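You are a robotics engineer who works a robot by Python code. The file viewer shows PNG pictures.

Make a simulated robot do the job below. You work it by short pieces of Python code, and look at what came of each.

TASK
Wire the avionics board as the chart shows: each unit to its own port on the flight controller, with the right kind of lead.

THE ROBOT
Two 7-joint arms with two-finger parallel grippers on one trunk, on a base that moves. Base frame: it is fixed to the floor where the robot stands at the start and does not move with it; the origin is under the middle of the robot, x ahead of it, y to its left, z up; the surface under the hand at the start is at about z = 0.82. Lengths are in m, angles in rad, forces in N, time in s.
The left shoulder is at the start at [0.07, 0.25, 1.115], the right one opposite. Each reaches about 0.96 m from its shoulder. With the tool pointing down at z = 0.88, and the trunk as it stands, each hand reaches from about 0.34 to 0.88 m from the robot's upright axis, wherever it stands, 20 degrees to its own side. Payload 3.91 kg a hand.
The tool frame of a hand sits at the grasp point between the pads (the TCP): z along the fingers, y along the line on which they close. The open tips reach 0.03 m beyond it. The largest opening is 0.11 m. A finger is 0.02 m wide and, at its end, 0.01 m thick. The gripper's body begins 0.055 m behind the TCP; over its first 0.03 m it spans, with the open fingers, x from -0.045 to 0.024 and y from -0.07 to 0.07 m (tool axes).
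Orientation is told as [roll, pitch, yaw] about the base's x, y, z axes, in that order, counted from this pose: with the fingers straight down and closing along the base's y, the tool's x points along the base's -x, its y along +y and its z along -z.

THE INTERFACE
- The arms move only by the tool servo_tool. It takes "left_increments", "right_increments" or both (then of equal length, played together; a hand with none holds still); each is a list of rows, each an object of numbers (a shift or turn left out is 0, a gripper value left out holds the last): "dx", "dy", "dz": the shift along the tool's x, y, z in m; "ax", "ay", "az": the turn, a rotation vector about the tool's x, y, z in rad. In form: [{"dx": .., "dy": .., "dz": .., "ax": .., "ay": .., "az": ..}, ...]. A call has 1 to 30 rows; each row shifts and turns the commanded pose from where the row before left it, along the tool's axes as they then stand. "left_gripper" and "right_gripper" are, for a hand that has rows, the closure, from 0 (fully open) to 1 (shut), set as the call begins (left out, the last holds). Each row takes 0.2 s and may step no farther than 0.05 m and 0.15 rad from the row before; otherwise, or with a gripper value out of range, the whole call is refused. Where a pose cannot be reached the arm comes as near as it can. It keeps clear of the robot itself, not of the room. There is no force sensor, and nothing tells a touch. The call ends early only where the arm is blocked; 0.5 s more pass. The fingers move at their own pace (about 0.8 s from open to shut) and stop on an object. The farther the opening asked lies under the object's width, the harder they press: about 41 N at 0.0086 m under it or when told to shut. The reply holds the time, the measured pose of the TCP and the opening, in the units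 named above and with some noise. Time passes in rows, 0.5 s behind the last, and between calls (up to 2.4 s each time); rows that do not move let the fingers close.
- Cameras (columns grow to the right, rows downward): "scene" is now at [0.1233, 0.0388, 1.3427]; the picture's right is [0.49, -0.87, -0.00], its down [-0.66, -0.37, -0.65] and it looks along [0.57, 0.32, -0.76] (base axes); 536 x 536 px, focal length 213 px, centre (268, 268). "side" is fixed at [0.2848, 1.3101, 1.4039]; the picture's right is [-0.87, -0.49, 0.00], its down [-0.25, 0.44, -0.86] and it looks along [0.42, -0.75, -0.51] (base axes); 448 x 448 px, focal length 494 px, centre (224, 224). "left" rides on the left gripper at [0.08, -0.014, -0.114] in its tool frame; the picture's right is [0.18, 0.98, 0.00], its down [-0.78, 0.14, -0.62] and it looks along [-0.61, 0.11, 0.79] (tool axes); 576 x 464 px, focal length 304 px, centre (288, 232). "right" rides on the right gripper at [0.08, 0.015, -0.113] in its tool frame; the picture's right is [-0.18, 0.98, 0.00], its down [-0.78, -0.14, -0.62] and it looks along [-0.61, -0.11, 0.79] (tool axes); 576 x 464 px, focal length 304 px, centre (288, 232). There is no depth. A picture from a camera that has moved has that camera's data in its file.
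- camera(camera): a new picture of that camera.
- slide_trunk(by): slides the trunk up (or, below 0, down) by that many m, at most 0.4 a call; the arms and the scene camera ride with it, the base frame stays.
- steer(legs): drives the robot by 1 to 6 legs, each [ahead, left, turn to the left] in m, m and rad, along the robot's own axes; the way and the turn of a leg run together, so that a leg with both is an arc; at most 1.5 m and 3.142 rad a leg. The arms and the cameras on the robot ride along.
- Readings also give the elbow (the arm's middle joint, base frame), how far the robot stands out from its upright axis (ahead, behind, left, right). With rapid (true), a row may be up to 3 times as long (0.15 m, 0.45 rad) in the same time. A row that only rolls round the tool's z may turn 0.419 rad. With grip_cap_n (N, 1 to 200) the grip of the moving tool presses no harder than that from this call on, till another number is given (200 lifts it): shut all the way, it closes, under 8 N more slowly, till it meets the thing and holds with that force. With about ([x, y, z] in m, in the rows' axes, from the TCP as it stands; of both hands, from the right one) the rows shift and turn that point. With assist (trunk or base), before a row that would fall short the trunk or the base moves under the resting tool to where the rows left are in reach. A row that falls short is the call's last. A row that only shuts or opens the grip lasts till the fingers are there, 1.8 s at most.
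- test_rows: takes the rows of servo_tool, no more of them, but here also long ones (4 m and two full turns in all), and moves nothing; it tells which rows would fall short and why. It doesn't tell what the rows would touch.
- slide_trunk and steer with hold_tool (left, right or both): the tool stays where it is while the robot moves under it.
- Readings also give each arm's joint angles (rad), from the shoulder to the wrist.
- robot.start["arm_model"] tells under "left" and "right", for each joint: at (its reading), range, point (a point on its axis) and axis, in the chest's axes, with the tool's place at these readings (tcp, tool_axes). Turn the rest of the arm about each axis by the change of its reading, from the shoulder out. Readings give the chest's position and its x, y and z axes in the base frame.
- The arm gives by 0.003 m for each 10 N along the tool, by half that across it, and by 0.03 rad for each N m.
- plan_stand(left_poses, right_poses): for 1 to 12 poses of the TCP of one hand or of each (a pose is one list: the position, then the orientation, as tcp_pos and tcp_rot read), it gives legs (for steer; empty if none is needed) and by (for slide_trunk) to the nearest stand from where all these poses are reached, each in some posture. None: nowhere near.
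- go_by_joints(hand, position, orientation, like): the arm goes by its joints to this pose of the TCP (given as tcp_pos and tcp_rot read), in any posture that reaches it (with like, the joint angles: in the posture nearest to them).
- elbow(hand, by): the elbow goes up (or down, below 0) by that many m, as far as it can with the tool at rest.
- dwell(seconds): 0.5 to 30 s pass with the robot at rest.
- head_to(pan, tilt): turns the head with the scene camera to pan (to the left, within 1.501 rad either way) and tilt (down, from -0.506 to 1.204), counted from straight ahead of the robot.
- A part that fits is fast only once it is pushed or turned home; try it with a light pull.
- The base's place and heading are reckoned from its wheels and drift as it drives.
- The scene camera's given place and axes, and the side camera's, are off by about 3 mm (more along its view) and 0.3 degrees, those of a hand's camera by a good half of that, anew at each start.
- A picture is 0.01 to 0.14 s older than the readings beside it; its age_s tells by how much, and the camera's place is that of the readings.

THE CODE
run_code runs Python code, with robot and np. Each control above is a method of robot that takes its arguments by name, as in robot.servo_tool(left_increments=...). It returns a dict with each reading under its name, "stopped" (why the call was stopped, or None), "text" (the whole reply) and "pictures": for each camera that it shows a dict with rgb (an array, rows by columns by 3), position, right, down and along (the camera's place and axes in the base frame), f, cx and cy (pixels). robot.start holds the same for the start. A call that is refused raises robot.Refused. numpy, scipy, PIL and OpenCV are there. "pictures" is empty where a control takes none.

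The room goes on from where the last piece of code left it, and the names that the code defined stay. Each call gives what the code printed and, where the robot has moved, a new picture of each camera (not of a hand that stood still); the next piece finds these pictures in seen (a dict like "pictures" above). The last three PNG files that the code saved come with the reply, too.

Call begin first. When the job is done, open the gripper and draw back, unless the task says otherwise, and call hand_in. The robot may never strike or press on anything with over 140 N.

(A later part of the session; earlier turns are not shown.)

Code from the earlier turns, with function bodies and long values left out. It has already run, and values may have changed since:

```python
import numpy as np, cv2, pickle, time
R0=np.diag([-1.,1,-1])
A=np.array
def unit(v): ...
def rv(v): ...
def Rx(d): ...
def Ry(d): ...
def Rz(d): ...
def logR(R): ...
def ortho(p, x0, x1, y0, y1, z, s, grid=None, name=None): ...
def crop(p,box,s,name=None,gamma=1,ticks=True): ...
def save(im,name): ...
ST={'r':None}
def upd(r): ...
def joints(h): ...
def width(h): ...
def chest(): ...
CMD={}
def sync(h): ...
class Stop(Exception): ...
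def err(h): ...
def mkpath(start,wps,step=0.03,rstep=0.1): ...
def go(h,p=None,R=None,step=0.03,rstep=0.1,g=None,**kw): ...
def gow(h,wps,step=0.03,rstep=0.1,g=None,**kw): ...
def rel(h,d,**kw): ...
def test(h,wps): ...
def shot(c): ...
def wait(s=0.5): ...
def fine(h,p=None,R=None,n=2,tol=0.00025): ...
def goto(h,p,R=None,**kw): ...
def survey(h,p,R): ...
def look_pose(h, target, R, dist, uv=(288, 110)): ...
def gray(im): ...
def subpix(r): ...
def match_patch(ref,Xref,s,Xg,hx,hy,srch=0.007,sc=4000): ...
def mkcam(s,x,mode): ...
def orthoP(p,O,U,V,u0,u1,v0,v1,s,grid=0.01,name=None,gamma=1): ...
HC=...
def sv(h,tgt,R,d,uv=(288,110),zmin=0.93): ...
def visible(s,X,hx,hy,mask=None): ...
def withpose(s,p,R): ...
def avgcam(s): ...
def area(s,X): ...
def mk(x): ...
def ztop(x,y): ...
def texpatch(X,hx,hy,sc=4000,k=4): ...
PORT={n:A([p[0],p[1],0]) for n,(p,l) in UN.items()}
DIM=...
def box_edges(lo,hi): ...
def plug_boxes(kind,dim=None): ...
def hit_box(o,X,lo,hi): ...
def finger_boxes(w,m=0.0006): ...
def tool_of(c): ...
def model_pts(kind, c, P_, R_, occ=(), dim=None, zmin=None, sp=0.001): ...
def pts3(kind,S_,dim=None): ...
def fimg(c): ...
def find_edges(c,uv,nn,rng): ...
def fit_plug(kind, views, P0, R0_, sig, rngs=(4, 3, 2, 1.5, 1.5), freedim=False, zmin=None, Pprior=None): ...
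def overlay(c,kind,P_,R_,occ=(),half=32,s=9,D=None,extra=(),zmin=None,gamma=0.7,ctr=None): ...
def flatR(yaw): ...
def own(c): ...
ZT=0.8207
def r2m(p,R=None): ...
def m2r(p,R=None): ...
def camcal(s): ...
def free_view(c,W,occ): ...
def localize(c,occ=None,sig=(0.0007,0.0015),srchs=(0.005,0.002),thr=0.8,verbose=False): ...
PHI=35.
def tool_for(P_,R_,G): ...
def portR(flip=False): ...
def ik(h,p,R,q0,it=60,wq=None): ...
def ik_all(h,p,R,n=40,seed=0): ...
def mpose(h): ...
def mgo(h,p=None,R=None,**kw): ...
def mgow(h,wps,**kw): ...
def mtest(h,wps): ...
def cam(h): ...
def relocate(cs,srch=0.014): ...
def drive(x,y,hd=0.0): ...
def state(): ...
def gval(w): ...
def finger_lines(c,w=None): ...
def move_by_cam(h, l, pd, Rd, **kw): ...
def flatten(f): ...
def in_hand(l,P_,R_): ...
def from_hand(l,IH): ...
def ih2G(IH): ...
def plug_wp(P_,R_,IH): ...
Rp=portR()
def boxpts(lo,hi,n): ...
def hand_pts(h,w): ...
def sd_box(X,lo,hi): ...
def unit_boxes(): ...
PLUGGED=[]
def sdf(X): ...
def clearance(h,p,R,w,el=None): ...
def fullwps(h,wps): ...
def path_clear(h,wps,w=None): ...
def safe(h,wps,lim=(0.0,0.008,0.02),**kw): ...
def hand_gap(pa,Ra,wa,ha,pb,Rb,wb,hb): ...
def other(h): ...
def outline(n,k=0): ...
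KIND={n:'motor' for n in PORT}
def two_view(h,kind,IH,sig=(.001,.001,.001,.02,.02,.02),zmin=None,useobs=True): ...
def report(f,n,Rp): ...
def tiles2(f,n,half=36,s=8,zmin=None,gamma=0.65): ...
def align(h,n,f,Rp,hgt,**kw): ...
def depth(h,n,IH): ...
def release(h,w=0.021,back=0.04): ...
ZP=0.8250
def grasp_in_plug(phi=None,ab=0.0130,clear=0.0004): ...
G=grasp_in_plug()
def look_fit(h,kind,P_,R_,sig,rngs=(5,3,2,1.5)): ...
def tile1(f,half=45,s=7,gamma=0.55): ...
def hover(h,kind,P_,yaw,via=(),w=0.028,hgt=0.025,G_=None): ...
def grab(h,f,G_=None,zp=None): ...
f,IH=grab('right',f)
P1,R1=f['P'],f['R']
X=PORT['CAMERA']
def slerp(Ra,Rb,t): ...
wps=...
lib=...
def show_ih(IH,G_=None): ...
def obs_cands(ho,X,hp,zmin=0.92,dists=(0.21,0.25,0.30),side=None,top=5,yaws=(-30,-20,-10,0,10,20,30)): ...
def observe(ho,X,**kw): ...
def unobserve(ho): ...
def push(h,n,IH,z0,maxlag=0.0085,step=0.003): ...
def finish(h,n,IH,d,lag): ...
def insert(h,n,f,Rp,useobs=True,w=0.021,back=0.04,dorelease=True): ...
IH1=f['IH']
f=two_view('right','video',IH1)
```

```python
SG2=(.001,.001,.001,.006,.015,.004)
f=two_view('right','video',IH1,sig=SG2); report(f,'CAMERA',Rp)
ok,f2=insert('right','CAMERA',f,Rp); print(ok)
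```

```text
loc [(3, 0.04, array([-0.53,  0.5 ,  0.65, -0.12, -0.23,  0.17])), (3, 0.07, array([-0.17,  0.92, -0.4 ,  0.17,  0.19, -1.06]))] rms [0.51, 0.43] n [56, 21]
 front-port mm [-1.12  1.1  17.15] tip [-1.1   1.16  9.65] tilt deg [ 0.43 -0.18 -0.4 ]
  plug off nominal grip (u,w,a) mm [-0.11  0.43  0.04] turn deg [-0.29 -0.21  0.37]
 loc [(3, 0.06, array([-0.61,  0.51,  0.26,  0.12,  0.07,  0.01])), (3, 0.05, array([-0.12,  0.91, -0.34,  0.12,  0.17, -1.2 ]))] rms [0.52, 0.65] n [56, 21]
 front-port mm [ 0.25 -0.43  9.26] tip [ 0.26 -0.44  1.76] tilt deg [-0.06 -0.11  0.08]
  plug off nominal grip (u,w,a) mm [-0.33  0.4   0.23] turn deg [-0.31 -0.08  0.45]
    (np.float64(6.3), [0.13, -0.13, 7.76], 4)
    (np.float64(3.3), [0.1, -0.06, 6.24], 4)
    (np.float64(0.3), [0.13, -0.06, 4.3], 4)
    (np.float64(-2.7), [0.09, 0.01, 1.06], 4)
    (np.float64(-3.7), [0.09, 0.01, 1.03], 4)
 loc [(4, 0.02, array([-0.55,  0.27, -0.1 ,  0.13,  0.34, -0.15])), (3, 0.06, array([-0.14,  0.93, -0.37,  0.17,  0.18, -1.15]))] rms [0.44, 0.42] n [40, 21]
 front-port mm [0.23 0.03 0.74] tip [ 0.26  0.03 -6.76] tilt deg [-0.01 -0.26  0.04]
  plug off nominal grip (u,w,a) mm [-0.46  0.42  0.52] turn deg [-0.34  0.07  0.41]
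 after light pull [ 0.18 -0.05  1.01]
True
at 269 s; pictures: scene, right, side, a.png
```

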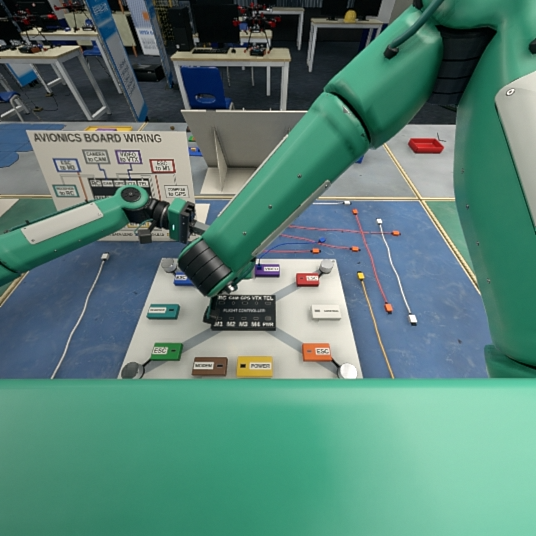

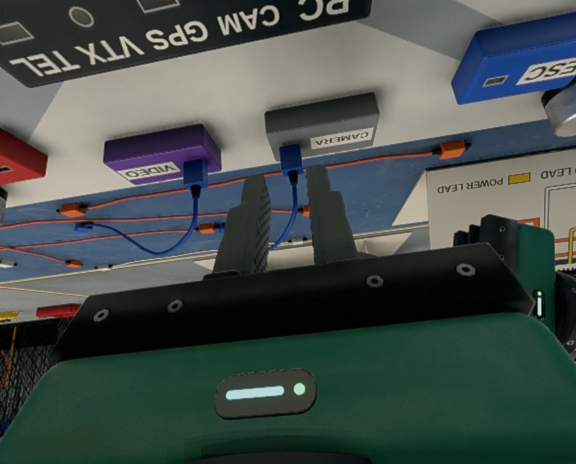

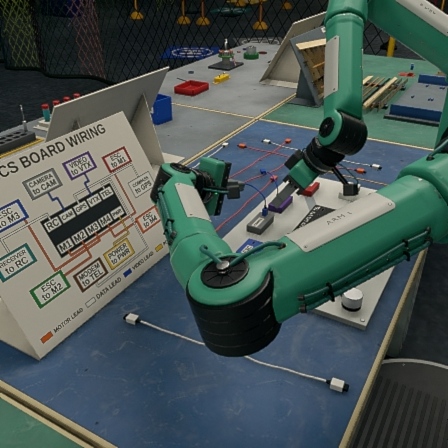

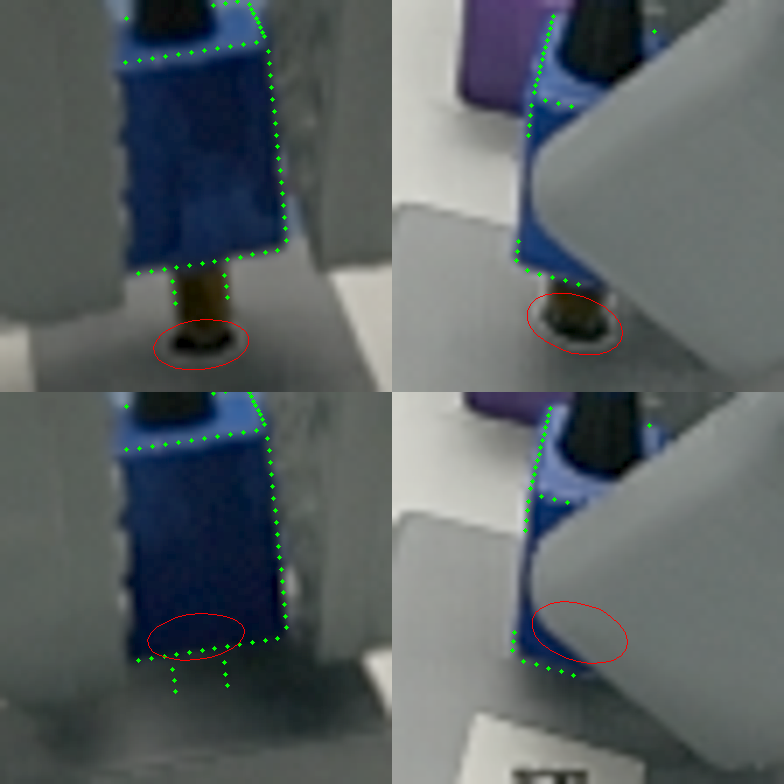

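```python
def check_seat(ns,hs=('right','left'),half=26,s=8,cs=None):
    if cs is None:
        cs=[cam(h) for h in hs]; occ=sum([own(c) for c in cs],[]); cs=[localize(c,occ) for c in cs]
    occ=sum([own(c) for c in cs],[]); print([c['loc'][:2] for c in cs]); rows=[]
    for n in ns:
        vw=[(c,occ) for c in cs]
        f=fit_plug(KIND[n],vw,PORT[n].copy(),portR(),[.0002,.0002,.002,.004,.004,.004],rngs=(3,2,1.5,1.5),zmin=0.8535)
        print(n,np.round((f['P']-PORT[n])*1000,2),f['rms'],f['n'])
        rows.append(np.hstack([overlay(c,KIND[n],PORT[n],portR(),occ,half=half,s=s,zmin=0.8505,gamma=0.6,ctr=PORT[n]+[0,0,0.008]) for c in cs]))
    return rows
save(np.vstack(check_seat(['CAMERA','VIDEO'],half=28,s=9)),'a.png')
```

```text
[(8, 0.05), (4, 0.07)]
CAMERA [-0.31 -0.11  0.7 ] [0.49, 0.8] [55, 61]
VIDEO [-0.35  0.22 -0.49] [0.44, 0.64] [72, 61]
at 269 s; pictures: a.png
```

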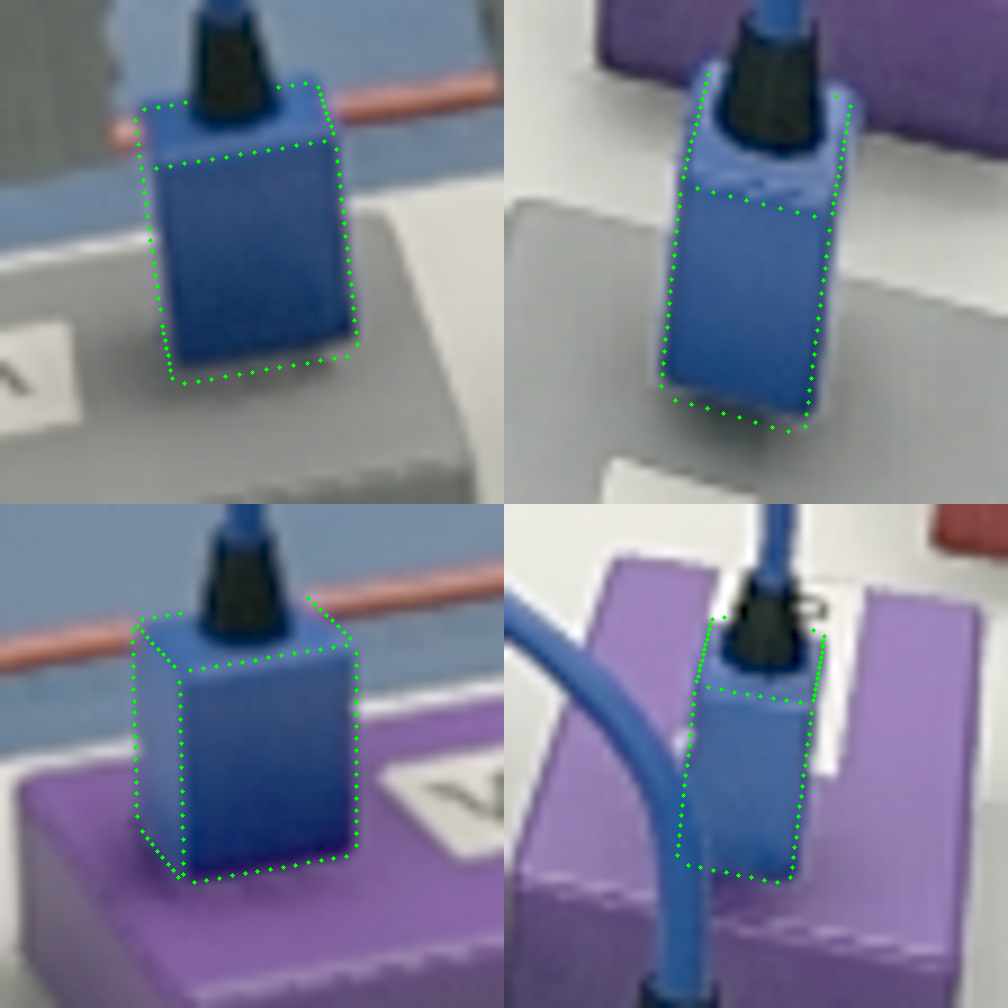

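```python
DIM['body']=A([0.0098,0.014,0.018]); G=grasp_in_plug(ab=0.0135)
IH=f2['IH']; p,R=CMD['right']; go('right',p+R[:,2]*0.04+[0,0,0.0005],R,step=0.01); wait()
d,l=depth('right','CAMERA',IH); print(d*1000)
move_by_cam('right',l,*plug_wp(PORT['CAMERA']+[0,0,0.0013],Rp,IH),step=0.003); wait()
d,l=depth('right','CAMERA',IH); print(d*1000)
go('right',g=1); wait(0.8); print(width('right'))
d0,l=depth('right','CAMERA',IH); print(d0*1000); tot=0
for dz in (0.003,0.0015,0.001,0.001,0.001):
    rel('right',[0,0,-dz],step=0.0015); wait(); tot+=dz; d,l=depth('right','CAMERA',IH); print(round(tot*1000,1),np.round((d-d0)*1000,2))
```

```text
[-1.066  -0.6363  1.5709]
[-0.1609  0.2305  1.6949]
0.0126
[-0.2849  0.3317  1.6589]
3.0 [ 0.02 -0.01 -0.42]
4.5 [-0.03 -0.   -0.97]
5.5 [-0.05 -0.   -0.98]
6.5 [-0.06  0.   -0.98]
7.5 [-0.06  0.01 -1.  ]
at 278 s; pictures: scene, right, side
```

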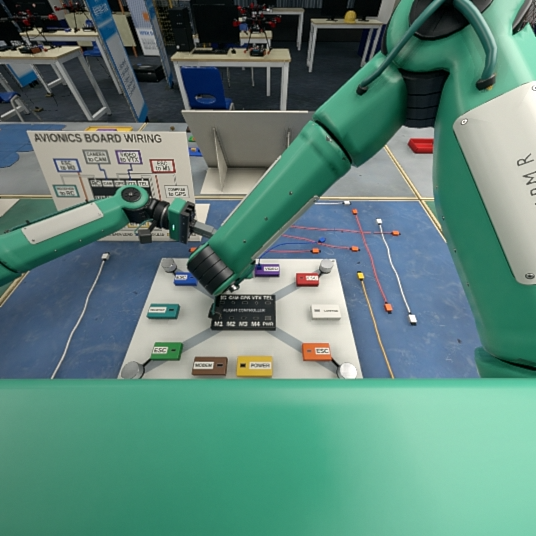

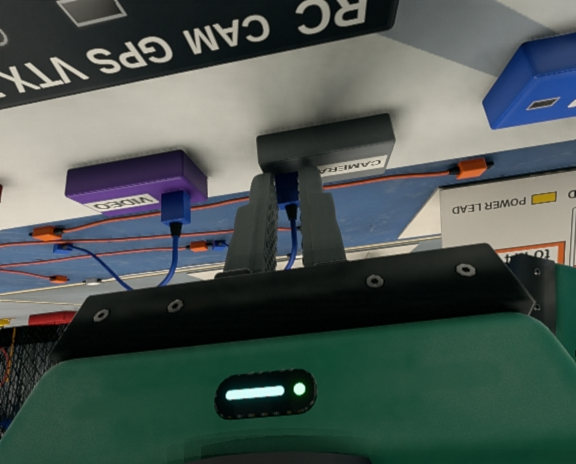

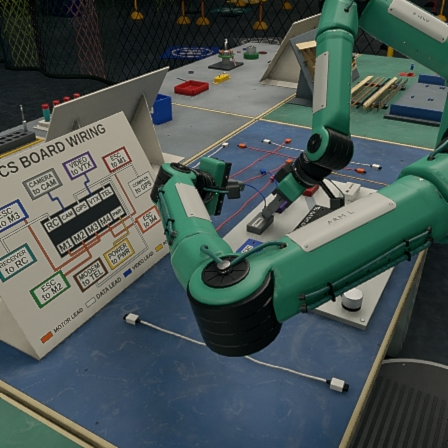

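```python
rel('right',[0,0,0.0065],step=0.002); wait(); release('right'); wait()
save(np.vstack(check_seat(['CAMERA','VIDEO'],half=28,s=9)),'a.png')
```

```text
[(7, 0.03), (4, 0.02)]
CAMERA [-0.    0.07 -0.41] [0.52, 0.45] [53, 59]
VIDEO [-0.16  0.15 -0.5 ] [0.43, 0.37] [71, 58]
at 283 s; pictures: scene, right, side, a.png
```

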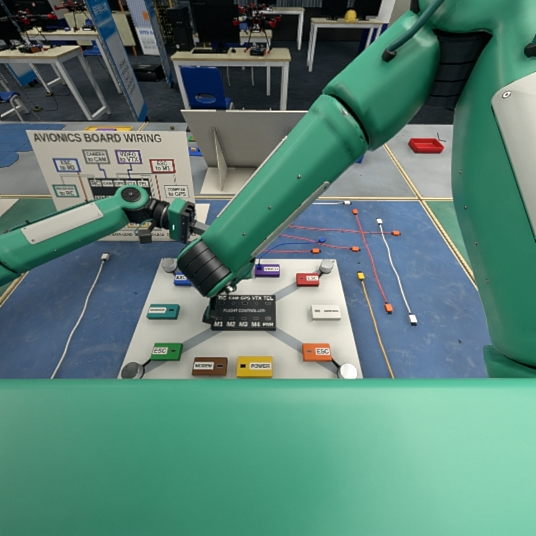

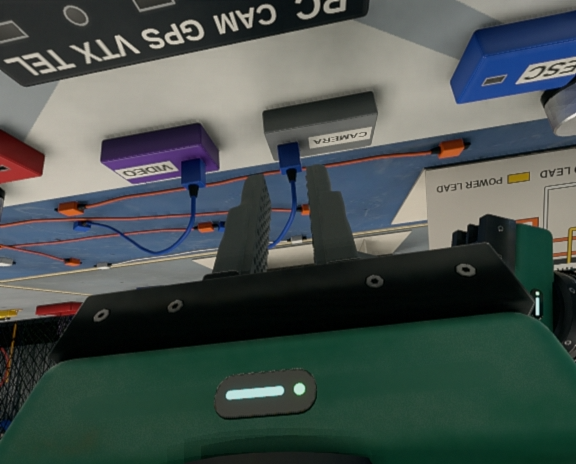

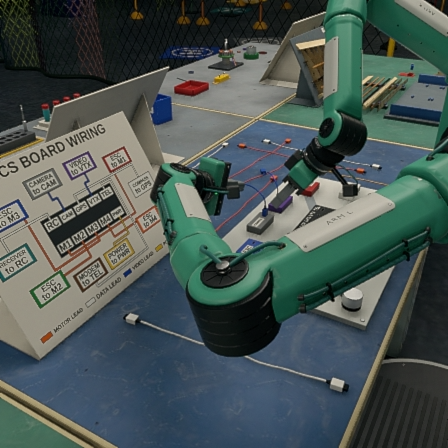

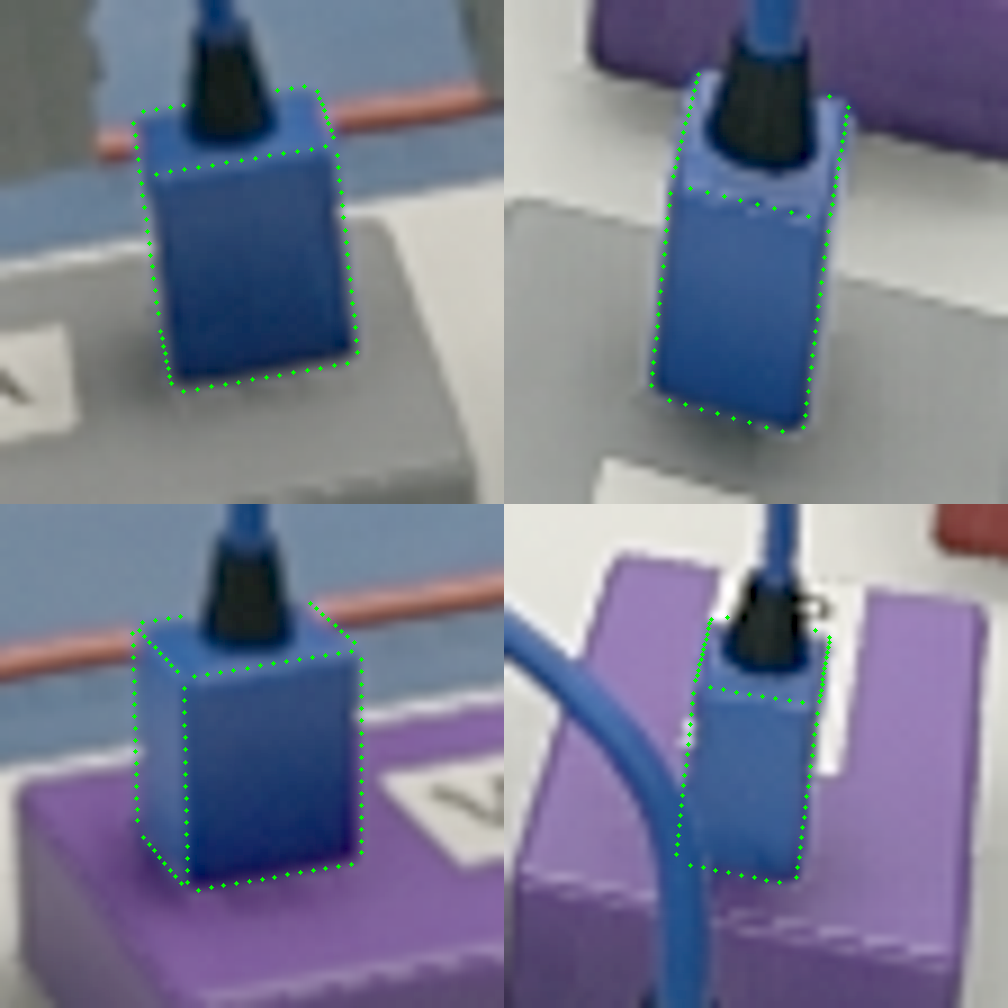

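```python
lib=r'''
def push(h,n,IH,z0,maxlag=0.0072,step=0.003):
    tot=0; log=[]; lag=0; d=A([0,0,z0])
    for k in range(16):
        dz=step if d[2]>0.0015 else 0.0015
        dz=min(dz,maxlag+0.0008-lag)
        rel(h,[0,0,-dz],step=0.0015); wait(); tot+=dz; d,l=depth(h,n,IH); lag=d[2]-(z0-tot); log.append((round(float(z0-tot)*1000,1),np.round(d*1000,2).tolist(),l['loc'][0]))
        if lag>maxlag: break
    for x in log: print('   ',x)
    return d,lag
'''
exec(lib); open('lib12.py','w').write(lib)
unobserve('left'); safe('left',[([0.60,0.68,1.08],R0)])
safe('right',[([0.63,0.40,1.0],Ry(-30)@R0),([0.78,0.20,0.98],Ry(-10)@R0)],g=0); wait()
c1=localize(cam('right')); print(c1['loc'])
safe('right',[([0.83,0.31,0.96],Ry(0)@R0)]); wait()
c2=localize(cam('right')); print(c2['loc'])
ortho(c1,0.72,0.95,0.05,0.40,0.826,3800,0.02,'a.png'); ortho(c2,0.76,0.99,0.12,0.47,0.826,3800,0.02,'b.png')
```

```text
(0, 0, array([0., 0., 0.]), [])
(0, 0, array([0., 0., 0.]), [])
at 292 s; pictures: scene, right, left, side, a.png, b.png
```

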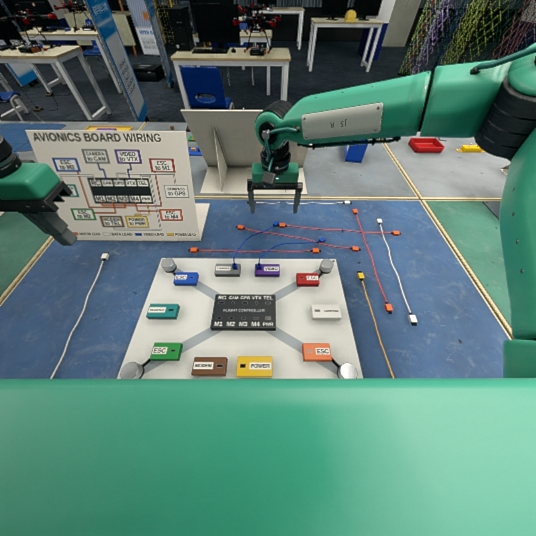

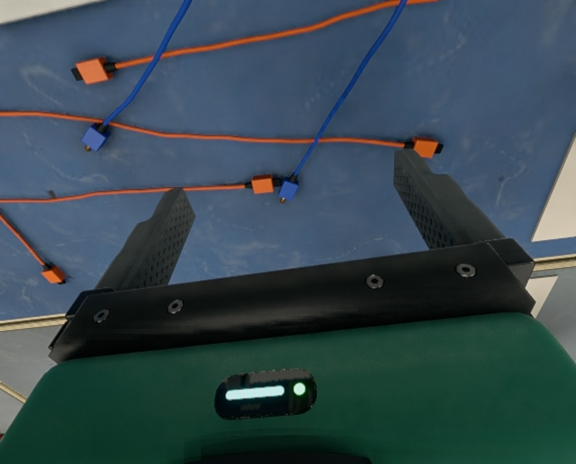

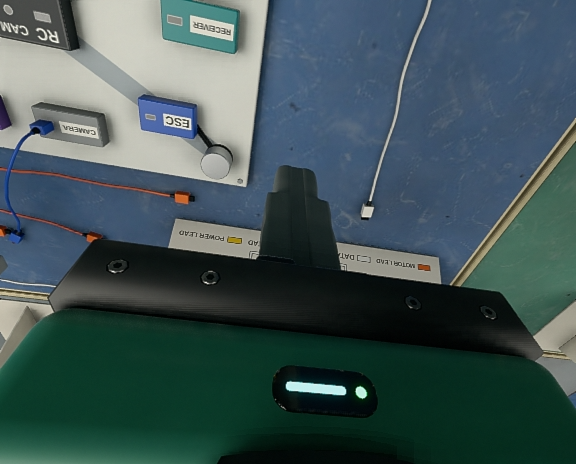

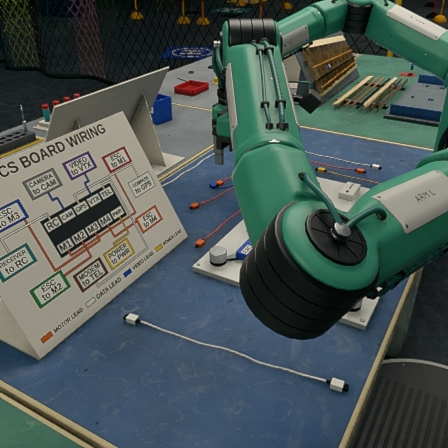

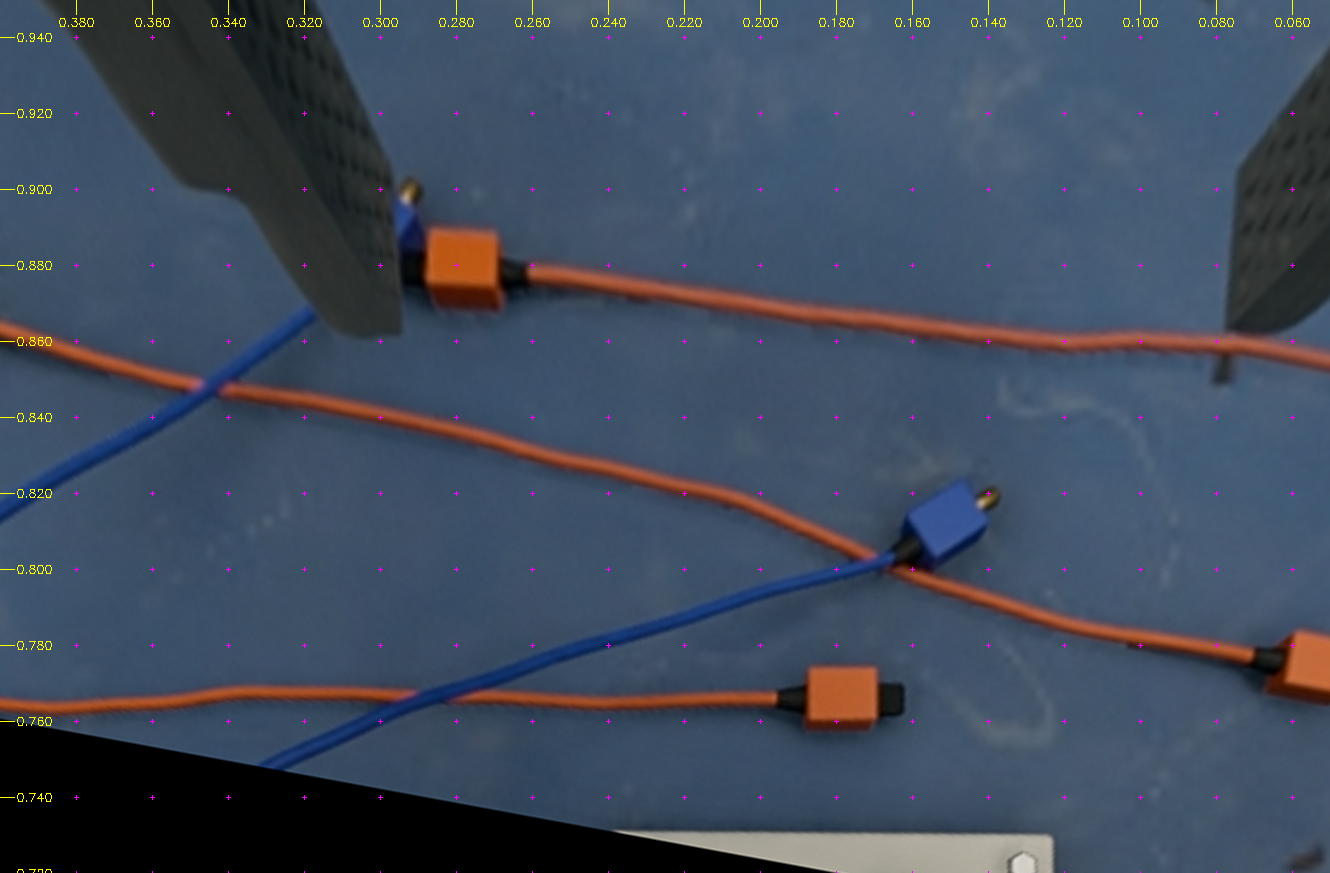

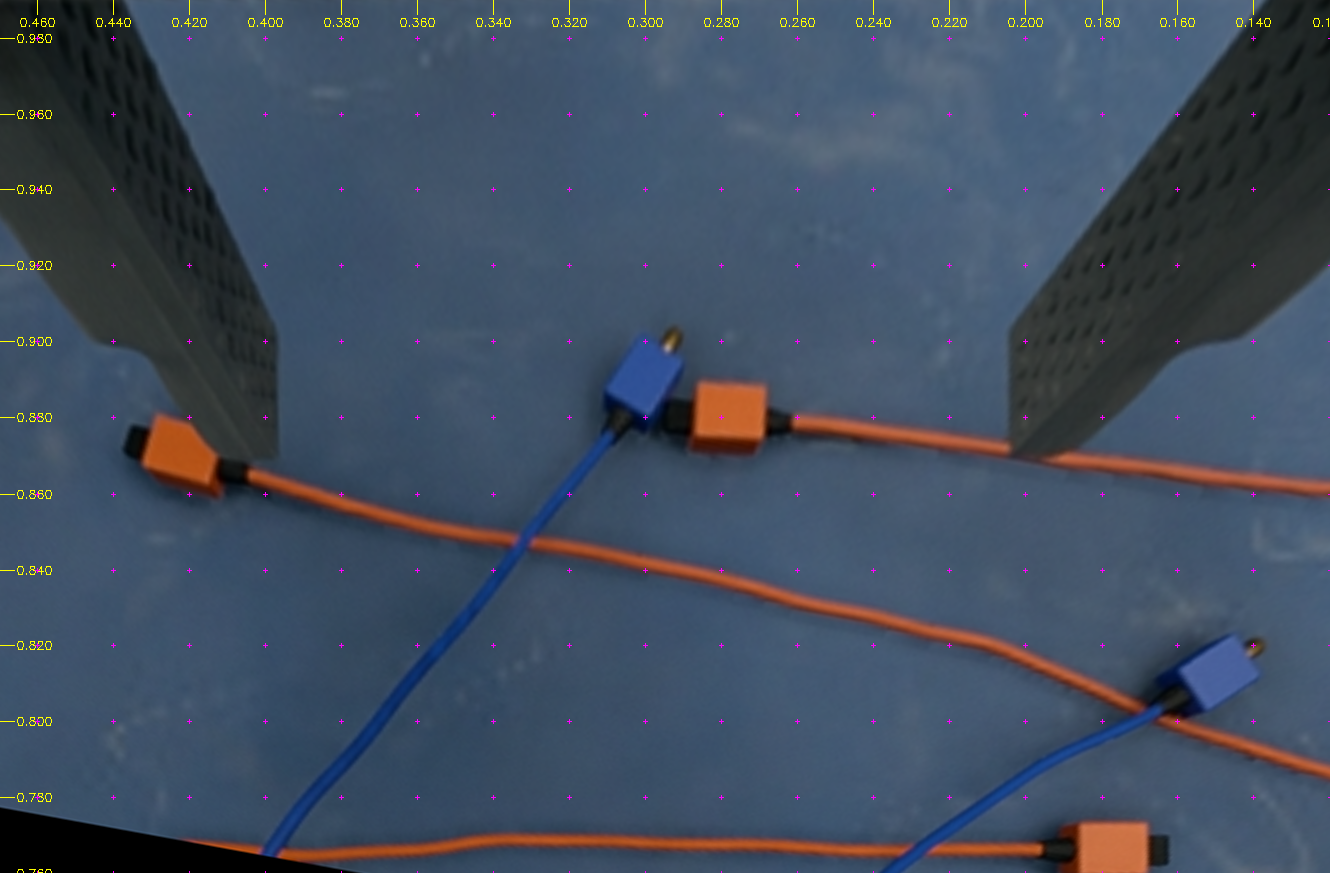

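```python
vw=[(c1,own(c1)),(c2,own(c2))]
def pinfo(f):
    a=f['R'][:,2]; print('P',f['P'],'yaw %.1f pitch %.1f roll %.1f'%(np.degrees(np.arctan2(a[1],a[0])),np.degrees(np.arcsin(a[2])),np.degrees(np.arcsin(f['R'][2,1]))),f['rms'],f['n'])
fa=fit_plug('video',vw,A([0.816,0.1435,0.826]),flatR(-57),[.002,.003,.003,.2,.2,.2]); pinfo(fa)
fb=fit_plug('video',vw[1:],A([0.8965,0.2955,0.8255]),flatR(-30),[.0005,.003,.003,.2,.1,.1]); pinfo(fb)
save(np.hstack([overlay(c,'video',fa['P'],fa['R'],o,half=26,s=8) for c,o in vw]+[overlay(c2,'video',fb['P'],fb['R'],own(c2),half=26,s=8)]),'a.png')
safe('right',[([0.66,0.0,1.08],R0)],g=1)
p,R=tool_for(A([0.816,0.1435,ZP]),flatR(-57),G)
via=[([0.66,0.45,1.08],Rz(70)@Ry(15)@R0)]
wps=via+[(p+[0,0,0.075],R),(p+[0,0,0.004],R)]
print(mtest('left',wps),path_clear('left',wps))
for o in ik_all('left',*m2r(p,R),20)[:6]: print(o)
state()
```

```text
P [0.8175 0.1435 0.8244] yaw -56.4 pitch 1.3 roll 2.7 [0.5, 0.28] [84, 82]
P [0.8973 0.2963 0.8255] yaw -29.5 pitch 3.2 roll -2.0 [0.5] [77]
every row is in reach {'finger': (0.0038, 'table'), 'body': (0.0035, 'can'), 'arm': (0.0472, 'can')}
(0.6512906210160081, array([ 1.4015,  0.2499, -1.7749,  1.6914,  0.6102, -0.5883, -2.1726]), array([0.663 , 0.6592, 1.04  ]))
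(0.6345016897993727, array([ 1.4702,  0.2331, -1.8576,  1.6912,  0.5749, -0.5468, -2.0591]), array([0.6679, 0.6529, 1.0649]))
(0.5392203921705496, array([ 1.6086,  0.1803, -2.0264,  1.6912,  0.457 , -0.469 , -1.7786]), array([0.6735, 0.6332, 1.1162]))
(0.4669332395215329, array([ 1.6667,  0.1495, -2.0987,  1.6912,  0.3831, -0.4403, -1.6328]), array([0.6739, 0.6216, 1.1382]))
(0.4309195828422516, array([ 1.6955,  0.1324, -2.1347,  1.6914,  0.3395, -0.4279, -1.5528]), array([0.6736, 0.6152, 1.149 ]))
(0.3848872135658086, array([ 1.0682,  0.2516, -1.3768,  1.6915, -2.4775,  0.7995,  0.5306]), array([0.6226, 0.66  , 0.9244]))
left [0.5991 0.6794 1.079 ] [ 0.  0. -0.] w 0.0 q [ 1.84   1.321 -1.347  2.248  1.936 -1.897  0.997] el [0.3931 0.9618 1.1441]
right [ 0.6574 -0.0016  1.0783] [ 0. -0.  0.] w 0.0001 q [ 2.382  1.14  -2.058  2.1   -1.168  1.635 -2.257] el [ 0.4088 -0.2753  1.2368]
base [0.2102, 0.3312, -0.003] chest z 1.1091 clock 295.5
at 296 s; pictures: scene, right, side, a.png
```

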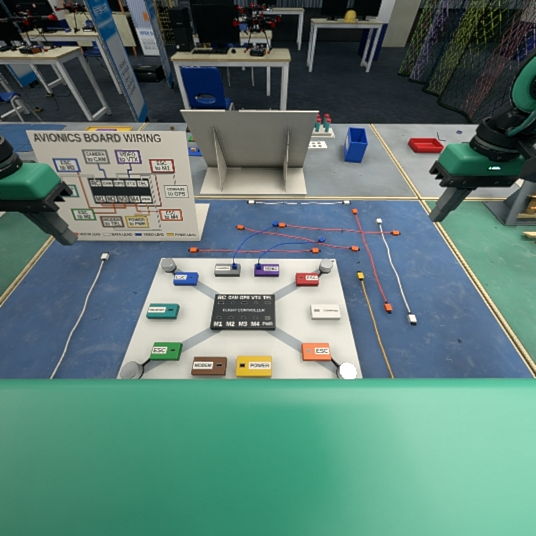

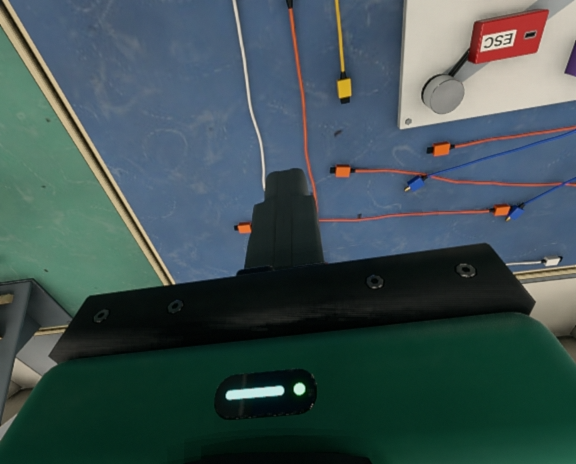

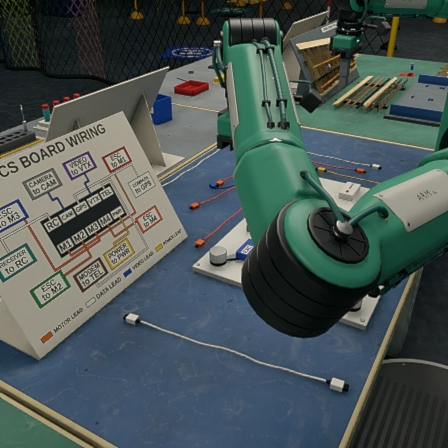

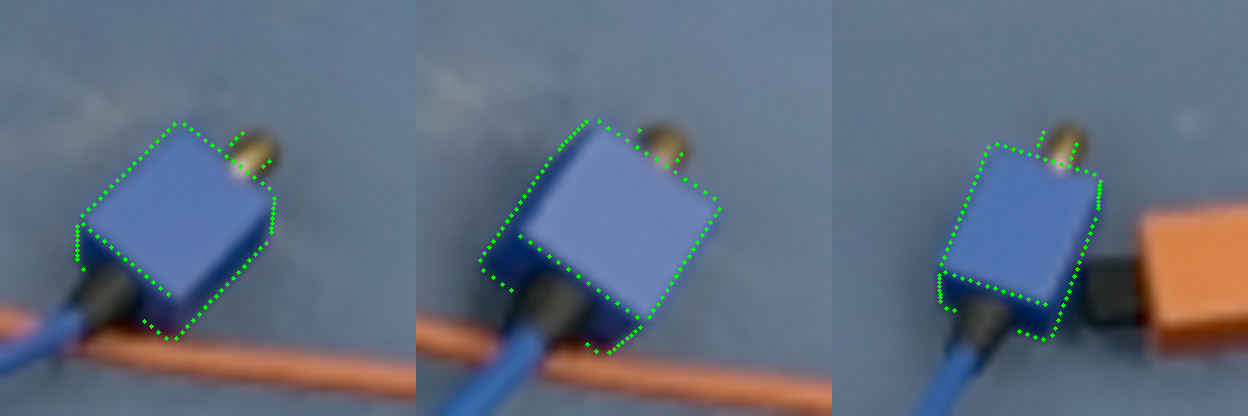

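```python
lib=r'''
def shift_plug(h,P_,yaw,Pn,yawn,toolyaw,along=-0.009,clear=0.002,w=0.025,lift=0.014,via=(),look=True):
    a=flatR(yaw)[:,2]; an=flatR(yawn)[:,2]; z=ZT+0.03+clear
    p=A([P_[0],P_[1],z])+a*along; pn=A([Pn[0],Pn[1],z])+an*along; R=Rz(toolyaw)@R0; Rn=Rz(toolyaw+yawn-yaw)@R0
    safe(h,list(via)+[(p+[0,0,0.07],R)],g=gval(w)); safe(h,[(p+[0,0,0.016],R)],step=0.015); fine(h); wait()
    l=localize(cam(h)); move_by_cam(h,l,p,R,step=0.006); wait()
    go(h,g=1.0); wait(0.7); print(' width',width(h)); t1=crop(cam(h),(228,120,348,240),4,None,0.6,False)
    p0,Rc=r2m(*CMD[h]); dl=p0-p
    mgow(h,[(p0+[0,0,lift],Rc),(pn+dl+[0,0,lift],Rn@R.T@Rc),(pn+dl+[0,0,0.0005],Rn@R.T@Rc)],step=0.008,rstep=0.06); wait()
    go(h,g=gval(w)); wait(); rel(h,[0,0,0.06],step=0.012); wait()
    return np.hstack([t1,crop(cam(h),(228,120,348,240),4,None,0.6,False)])
'''
exec(lib); open('lib13.py','w').write(lib)
fd=fit_plug('motor',vw[1:],A([0.880,0.287,0.8255]),flatR(87),[.0005,.003,.003,.1,.03,.03]); pinfo(fd)
t=shift_plug('right',fd['P'],87,[0.935,0.272],70,-93,along=-0.016,via=[([0.80,0.2,1.04],Rz(-70)@R0)])
save(t,'a.png'); state()
```

```text
P [0.8805 0.2872 0.8253] yaw 87.2 pitch -0.6 roll 1.8 [0.43] [99]
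 width 0.0127
left [0.599  0.6798 1.0799] [ 0.  0. -0.] w 0.0 q [ 1.84   1.323 -1.346  2.253  1.939 -1.899  1.   ] el [0.3865 0.9614 1.1461]
right [0.9293 0.2554 0.9129] [  -0.    0. -110.] w 0.0247 q [ 1.874  0.183 -2.173  1.133 -1.04   1.236 -0.459] el [0.6555 0.0198 1.2181]
base [0.2101, 0.3312, -0.003] chest z 1.1104 clock 311.6
at 312 s; pictures: scene, right, side, a.png
```

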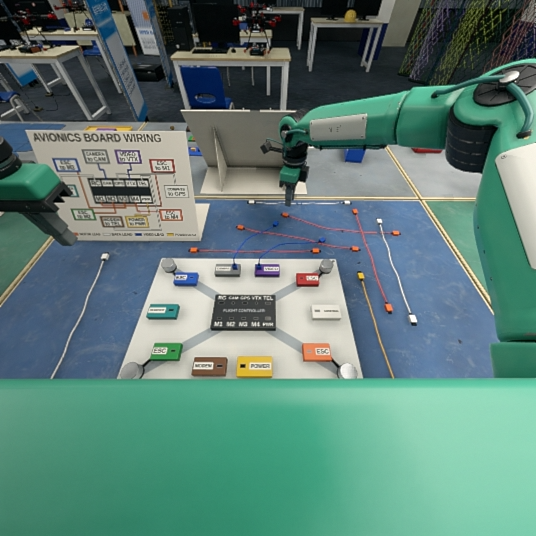

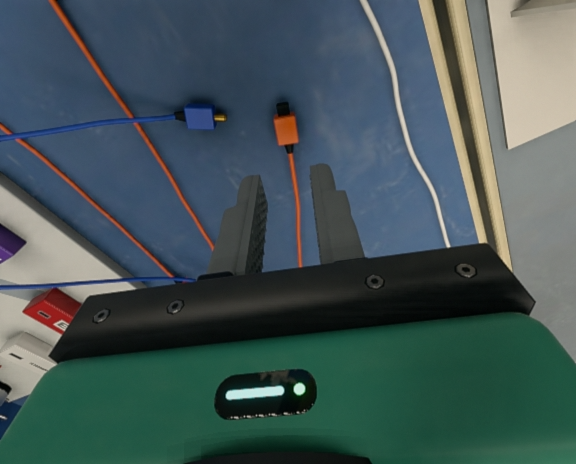

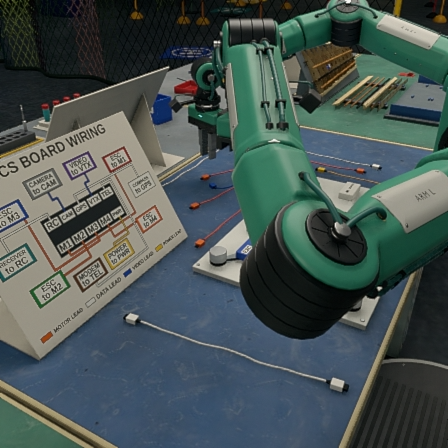

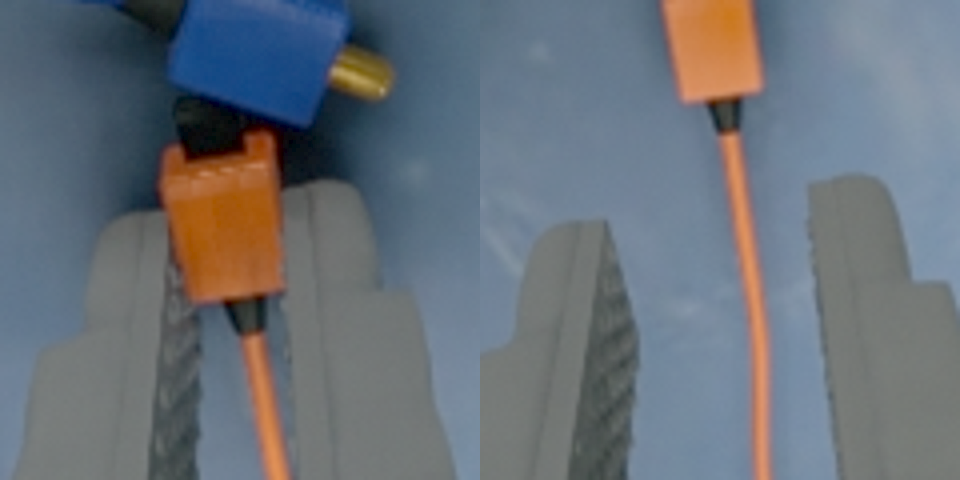

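```python
t=shift_plug('right',fa['P'],-56.4,[0.850,0.172],-55,-56.4,along=-0.006,clear=0.0045,via=[([0.86,0.2,0.97],Rz(-80)@R0)])
save(t,'a.png')
safe('right',[([0.85,0.22,0.97],Rz(-20)@R0)],g=0); wait(); c2=localize(cam('right'))
ortho(c2,0.76,0.99,0.08,0.43,0.826,3800,0.02,'b.png')
```

```text
width 0.0126
at 328 s; pictures: scene, right, side, a.png, b.png
```

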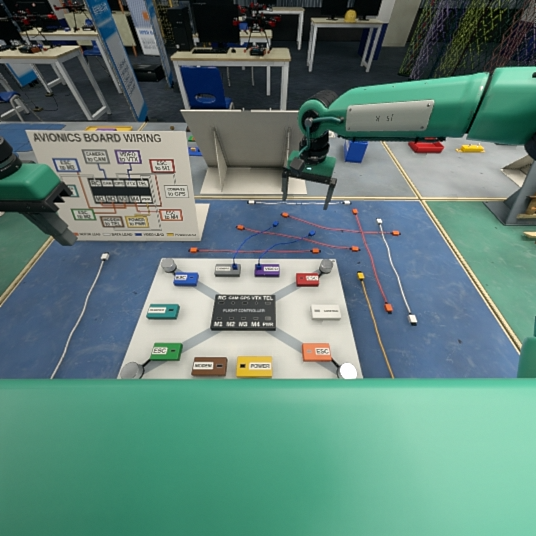

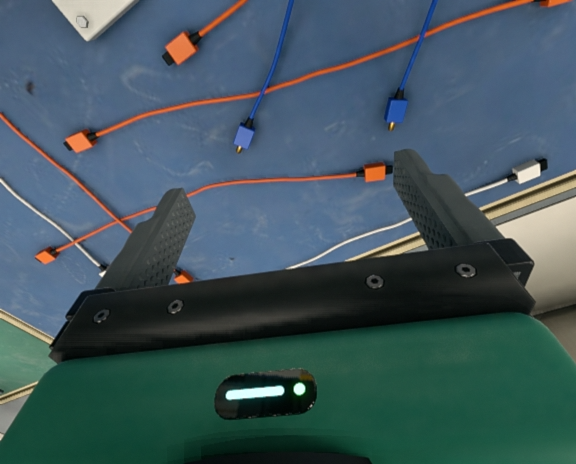

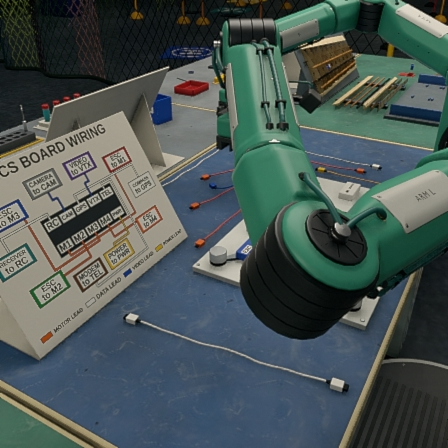

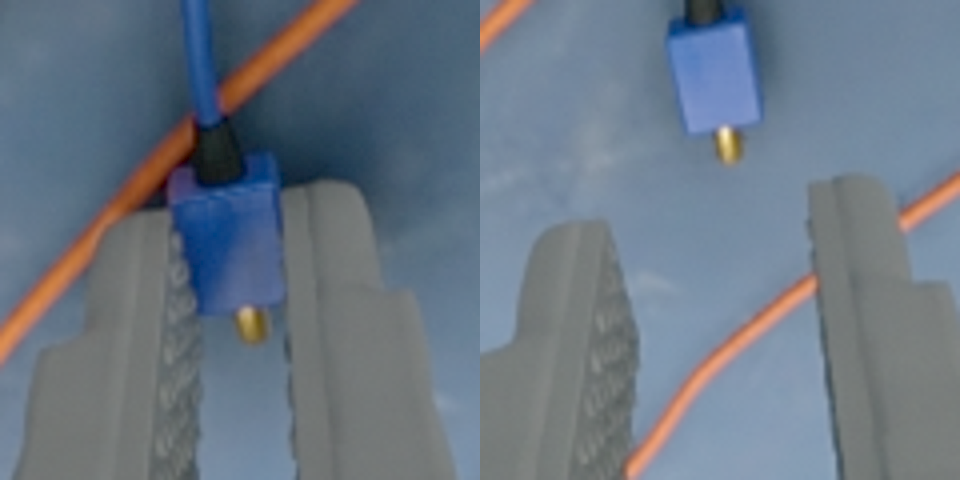

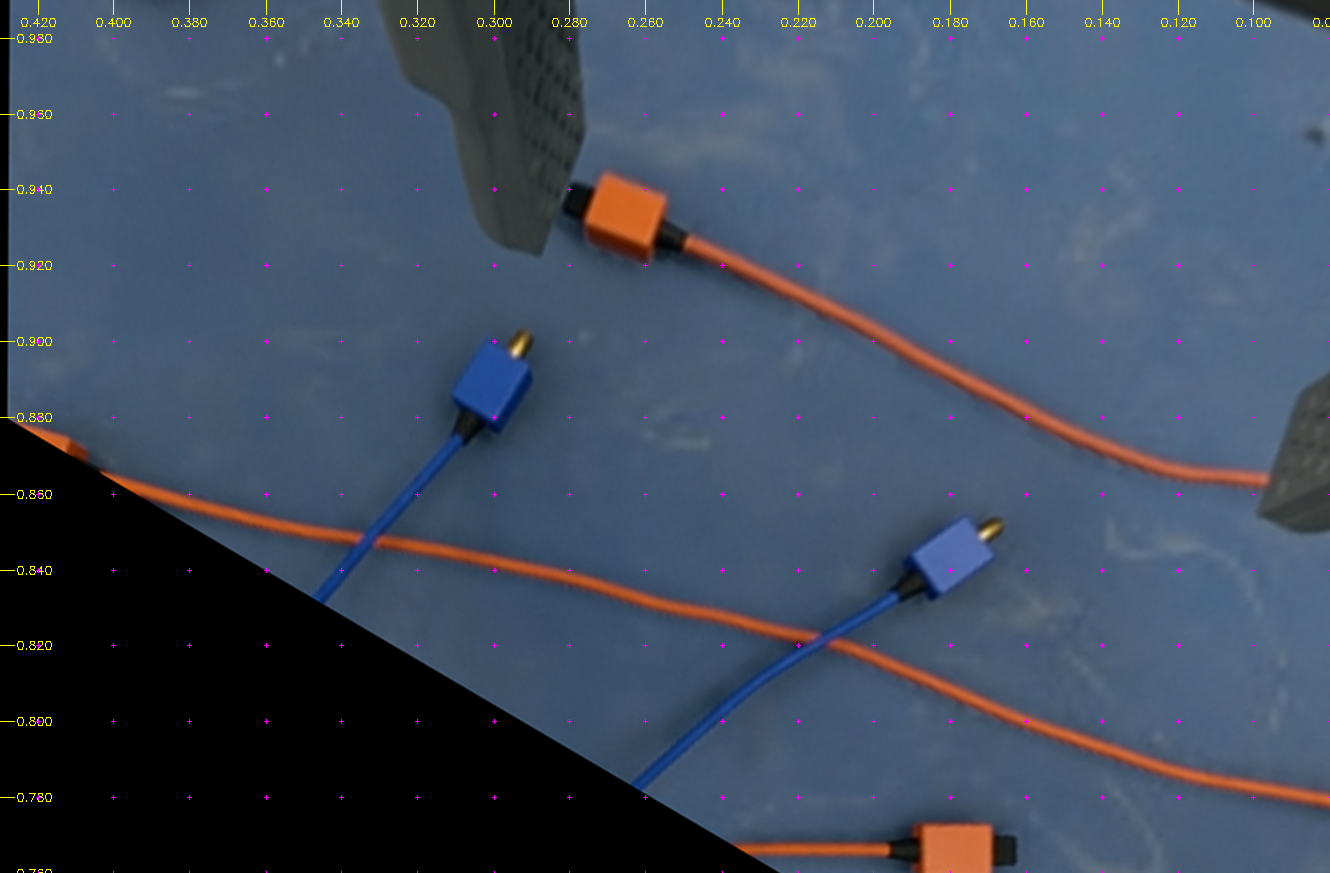

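```python
safe('right',[([0.62,0.20,1.06],Ry(5)@R0)]); safe('left',[([0.62,0.52,1.06],Ry(5)@R0)],g=0)
drive(0.11,0.33); wait(1); relocate([cam('left'),cam('right')])
safe('right',[([0.52,-0.05,1.08],R0)],g=1)
def pR(psi,eta): return Rz(psi)@Ry(eta)@flatR(0)
ZP=0.8255
f=hover('left','video',[0.849,0.172,ZP],-55,via=[([0.68,0.40,1.06],Rz(65)@Ry(20)@R0)],hgt=0.03); save(tile1(f,60,7),'a.png'); state()
```

```text
None [0.1074, 0.327, -0.002]
(20, 0.03, array([ 1.35,  0.64, -0.12,  0.61,  0.43,  1.72]), ['CAMERA', 'FC', 'RECEIVER', 'blue', 'green'])
(22, 0.03, array([ 0.56,  1.26,  0.42, -0.68,  1.35,  0.53]), ['CAMERA', 'COMPASS', 'FC', 'VIDEO', 'orange', 'red'])
WOFF {'d': array([-0.    ,  0.0001,  0.0002]), 'yaw': np.float64(0.05952783831103691)}
STOPPED stopped in row 24 (left hand): the arm was blocked; the commanded pose is now the measured one
Traceback (most recent call last):
  File "code45", line 7, in <module>
    f=hover('left','video',[0.849,0.172,ZP],-55,via=[([0.68,0.40,1.06],Rz(65)@Ry(20)@R0)],hgt=0.03); save(tile1(f,60,7),'a.png'); state()
Stop: stopped in row 24 (left hand): the arm was blocked; the commanded pose is now the measured one
at 343 s; pictures: scene, right, left, side
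```

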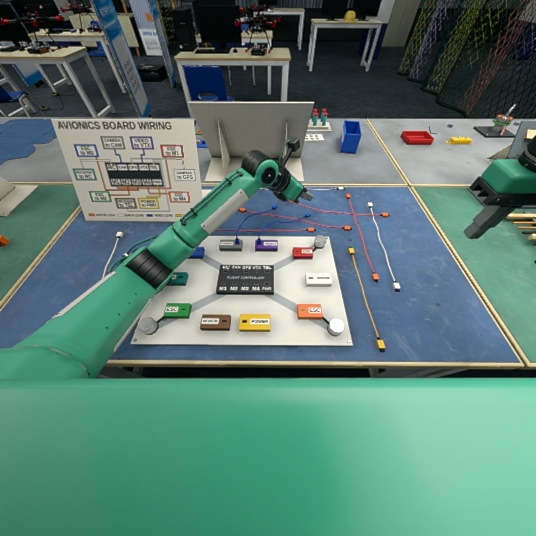

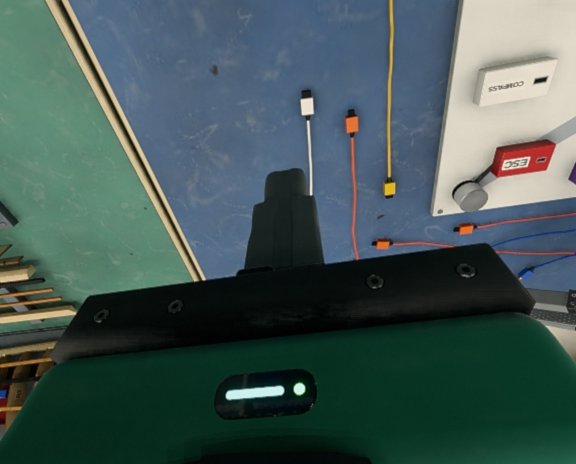

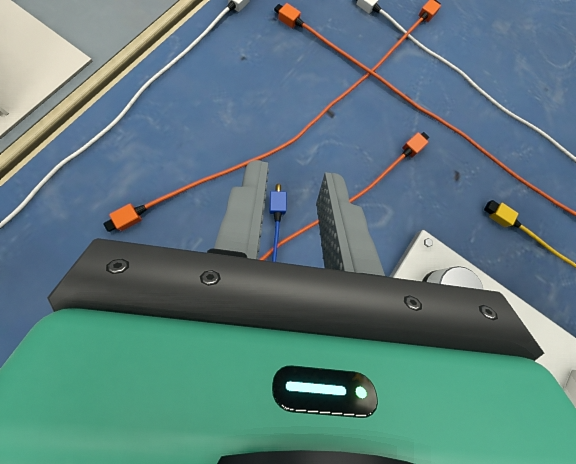

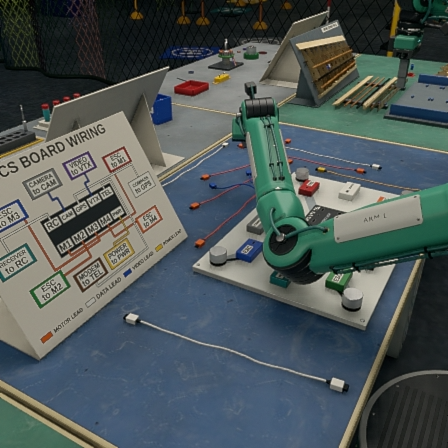

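```python
print(ST['r']['text']); state()
el=r2m(ST['r']['left_elbow']); D=sdf(el[None]); print(sorted([(round(float(v[0]),3),k) for k,v in D.items()])[:5])
crop(seen['side'],(220,150,420,330),5,'a.png',0.7)
r=upd(robot.elbow(hand='left',by=0.2)); print(r['stopped'],r['text'][:200]); sync('left'); state()
crop(shot('side'),(180,150,440,350),4.5,'b.png',0.7)
```

```text
clock: 343.2
left_tcp_pos: [0.817, 0.2182, 0.9392]
left_tcp_rot: [-0.061, 0.906, 2.034]
left_width: 0.028
left_joint angles: [1.025, 0.138, -0.894, 1.431, 0.96, -1.079, 3.011]
left_elbow: [0.5253, 0.619, 0.9191]
right_tcp_pos: [0.519, -0.0528, 1.0829]
right_tcp_rot: [0.0, 0.003, 0.003]
right_width: 0.0002
right_joint angles: [2.321, 1.339, -1.922, 2.173, -1.216, 1.792, -2.3]
right_elbow: [0.2651, -0.308, 1.1837]
left joints allow a turn about the tool's z of: [6.283, -0.349]
trunk travel left (down, up): [-0.552, 0.388]
robot x, y, heading: [0.1073, 0.327, -0.002]
stands out: [0.744, 0.29, 0.369, 0.714]
chest position: [0.1111, 0.326, 1.1158]
chest axes: [[1.0, 0.0004, -0.0015], [-0.0004, 1.0, 0.002], [0.0015, -0.002, 1.0]]
head pan, tilt: [-0.002, 0.951]
stopped in row 24 (left hand): the arm was blocked; the commanded pose is now the measured one
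left [0.8172 0.2186 0.9394] [ -3.  52. 117.] w 0.028 q [ 1.025  0.138 -0.894  1.431  0.96  -1.079  3.011] el [0.525  0.6191 0.9193]
right [ 0.5194 -0.0527  1.0831] [0. 0. 0.] w 0.0002 q [ 2.321  1.339 -1.922  2.173 -1.216  1.792 -2.3  ] el [ 0.2658 -0.3082  1.1839]
base [0.1073, 0.327, -0.002] chest z 1.1158 clock 343.2
[(0.07, 'RECEIVER'), (0.085, 'can'), (0.088, 'board'), (0.091, 'green'), (0.099, 'table')]
None clock: 343.6
left_tcp_pos: [0.8173, 0.2182, 0.9392]
left_tcp_rot: [-0.063, 0.906, 2.032]
left_width: 0.028
left_joint angles: [1.025, 0.138, -0.894, 1.429, 0.96, -1.079, 3.011]
left_elbow: [0.5253, 0.
left [0.8175 0.2186 0.9394] [ -4.  52. 116.] w 0.028 q [ 1.025  0.138 -0.894  1.429  0.96  -1.079  3.011] el [0.525  0.6191 0.9193]
right [ 0.5196 -0.0529  1.0833] [0. 0. 0.] w 0.0002 q [ 2.321  1.339 -1.922  2.173 -1.216  1.792 -2.3  ] el [ 0.2658 -0.3082  1.1839]
base [0.1074, 0.327, -0.002] chest z 1.1158 clock 343.6
at 344 s; pictures: scene, side, a.png, b.png
```

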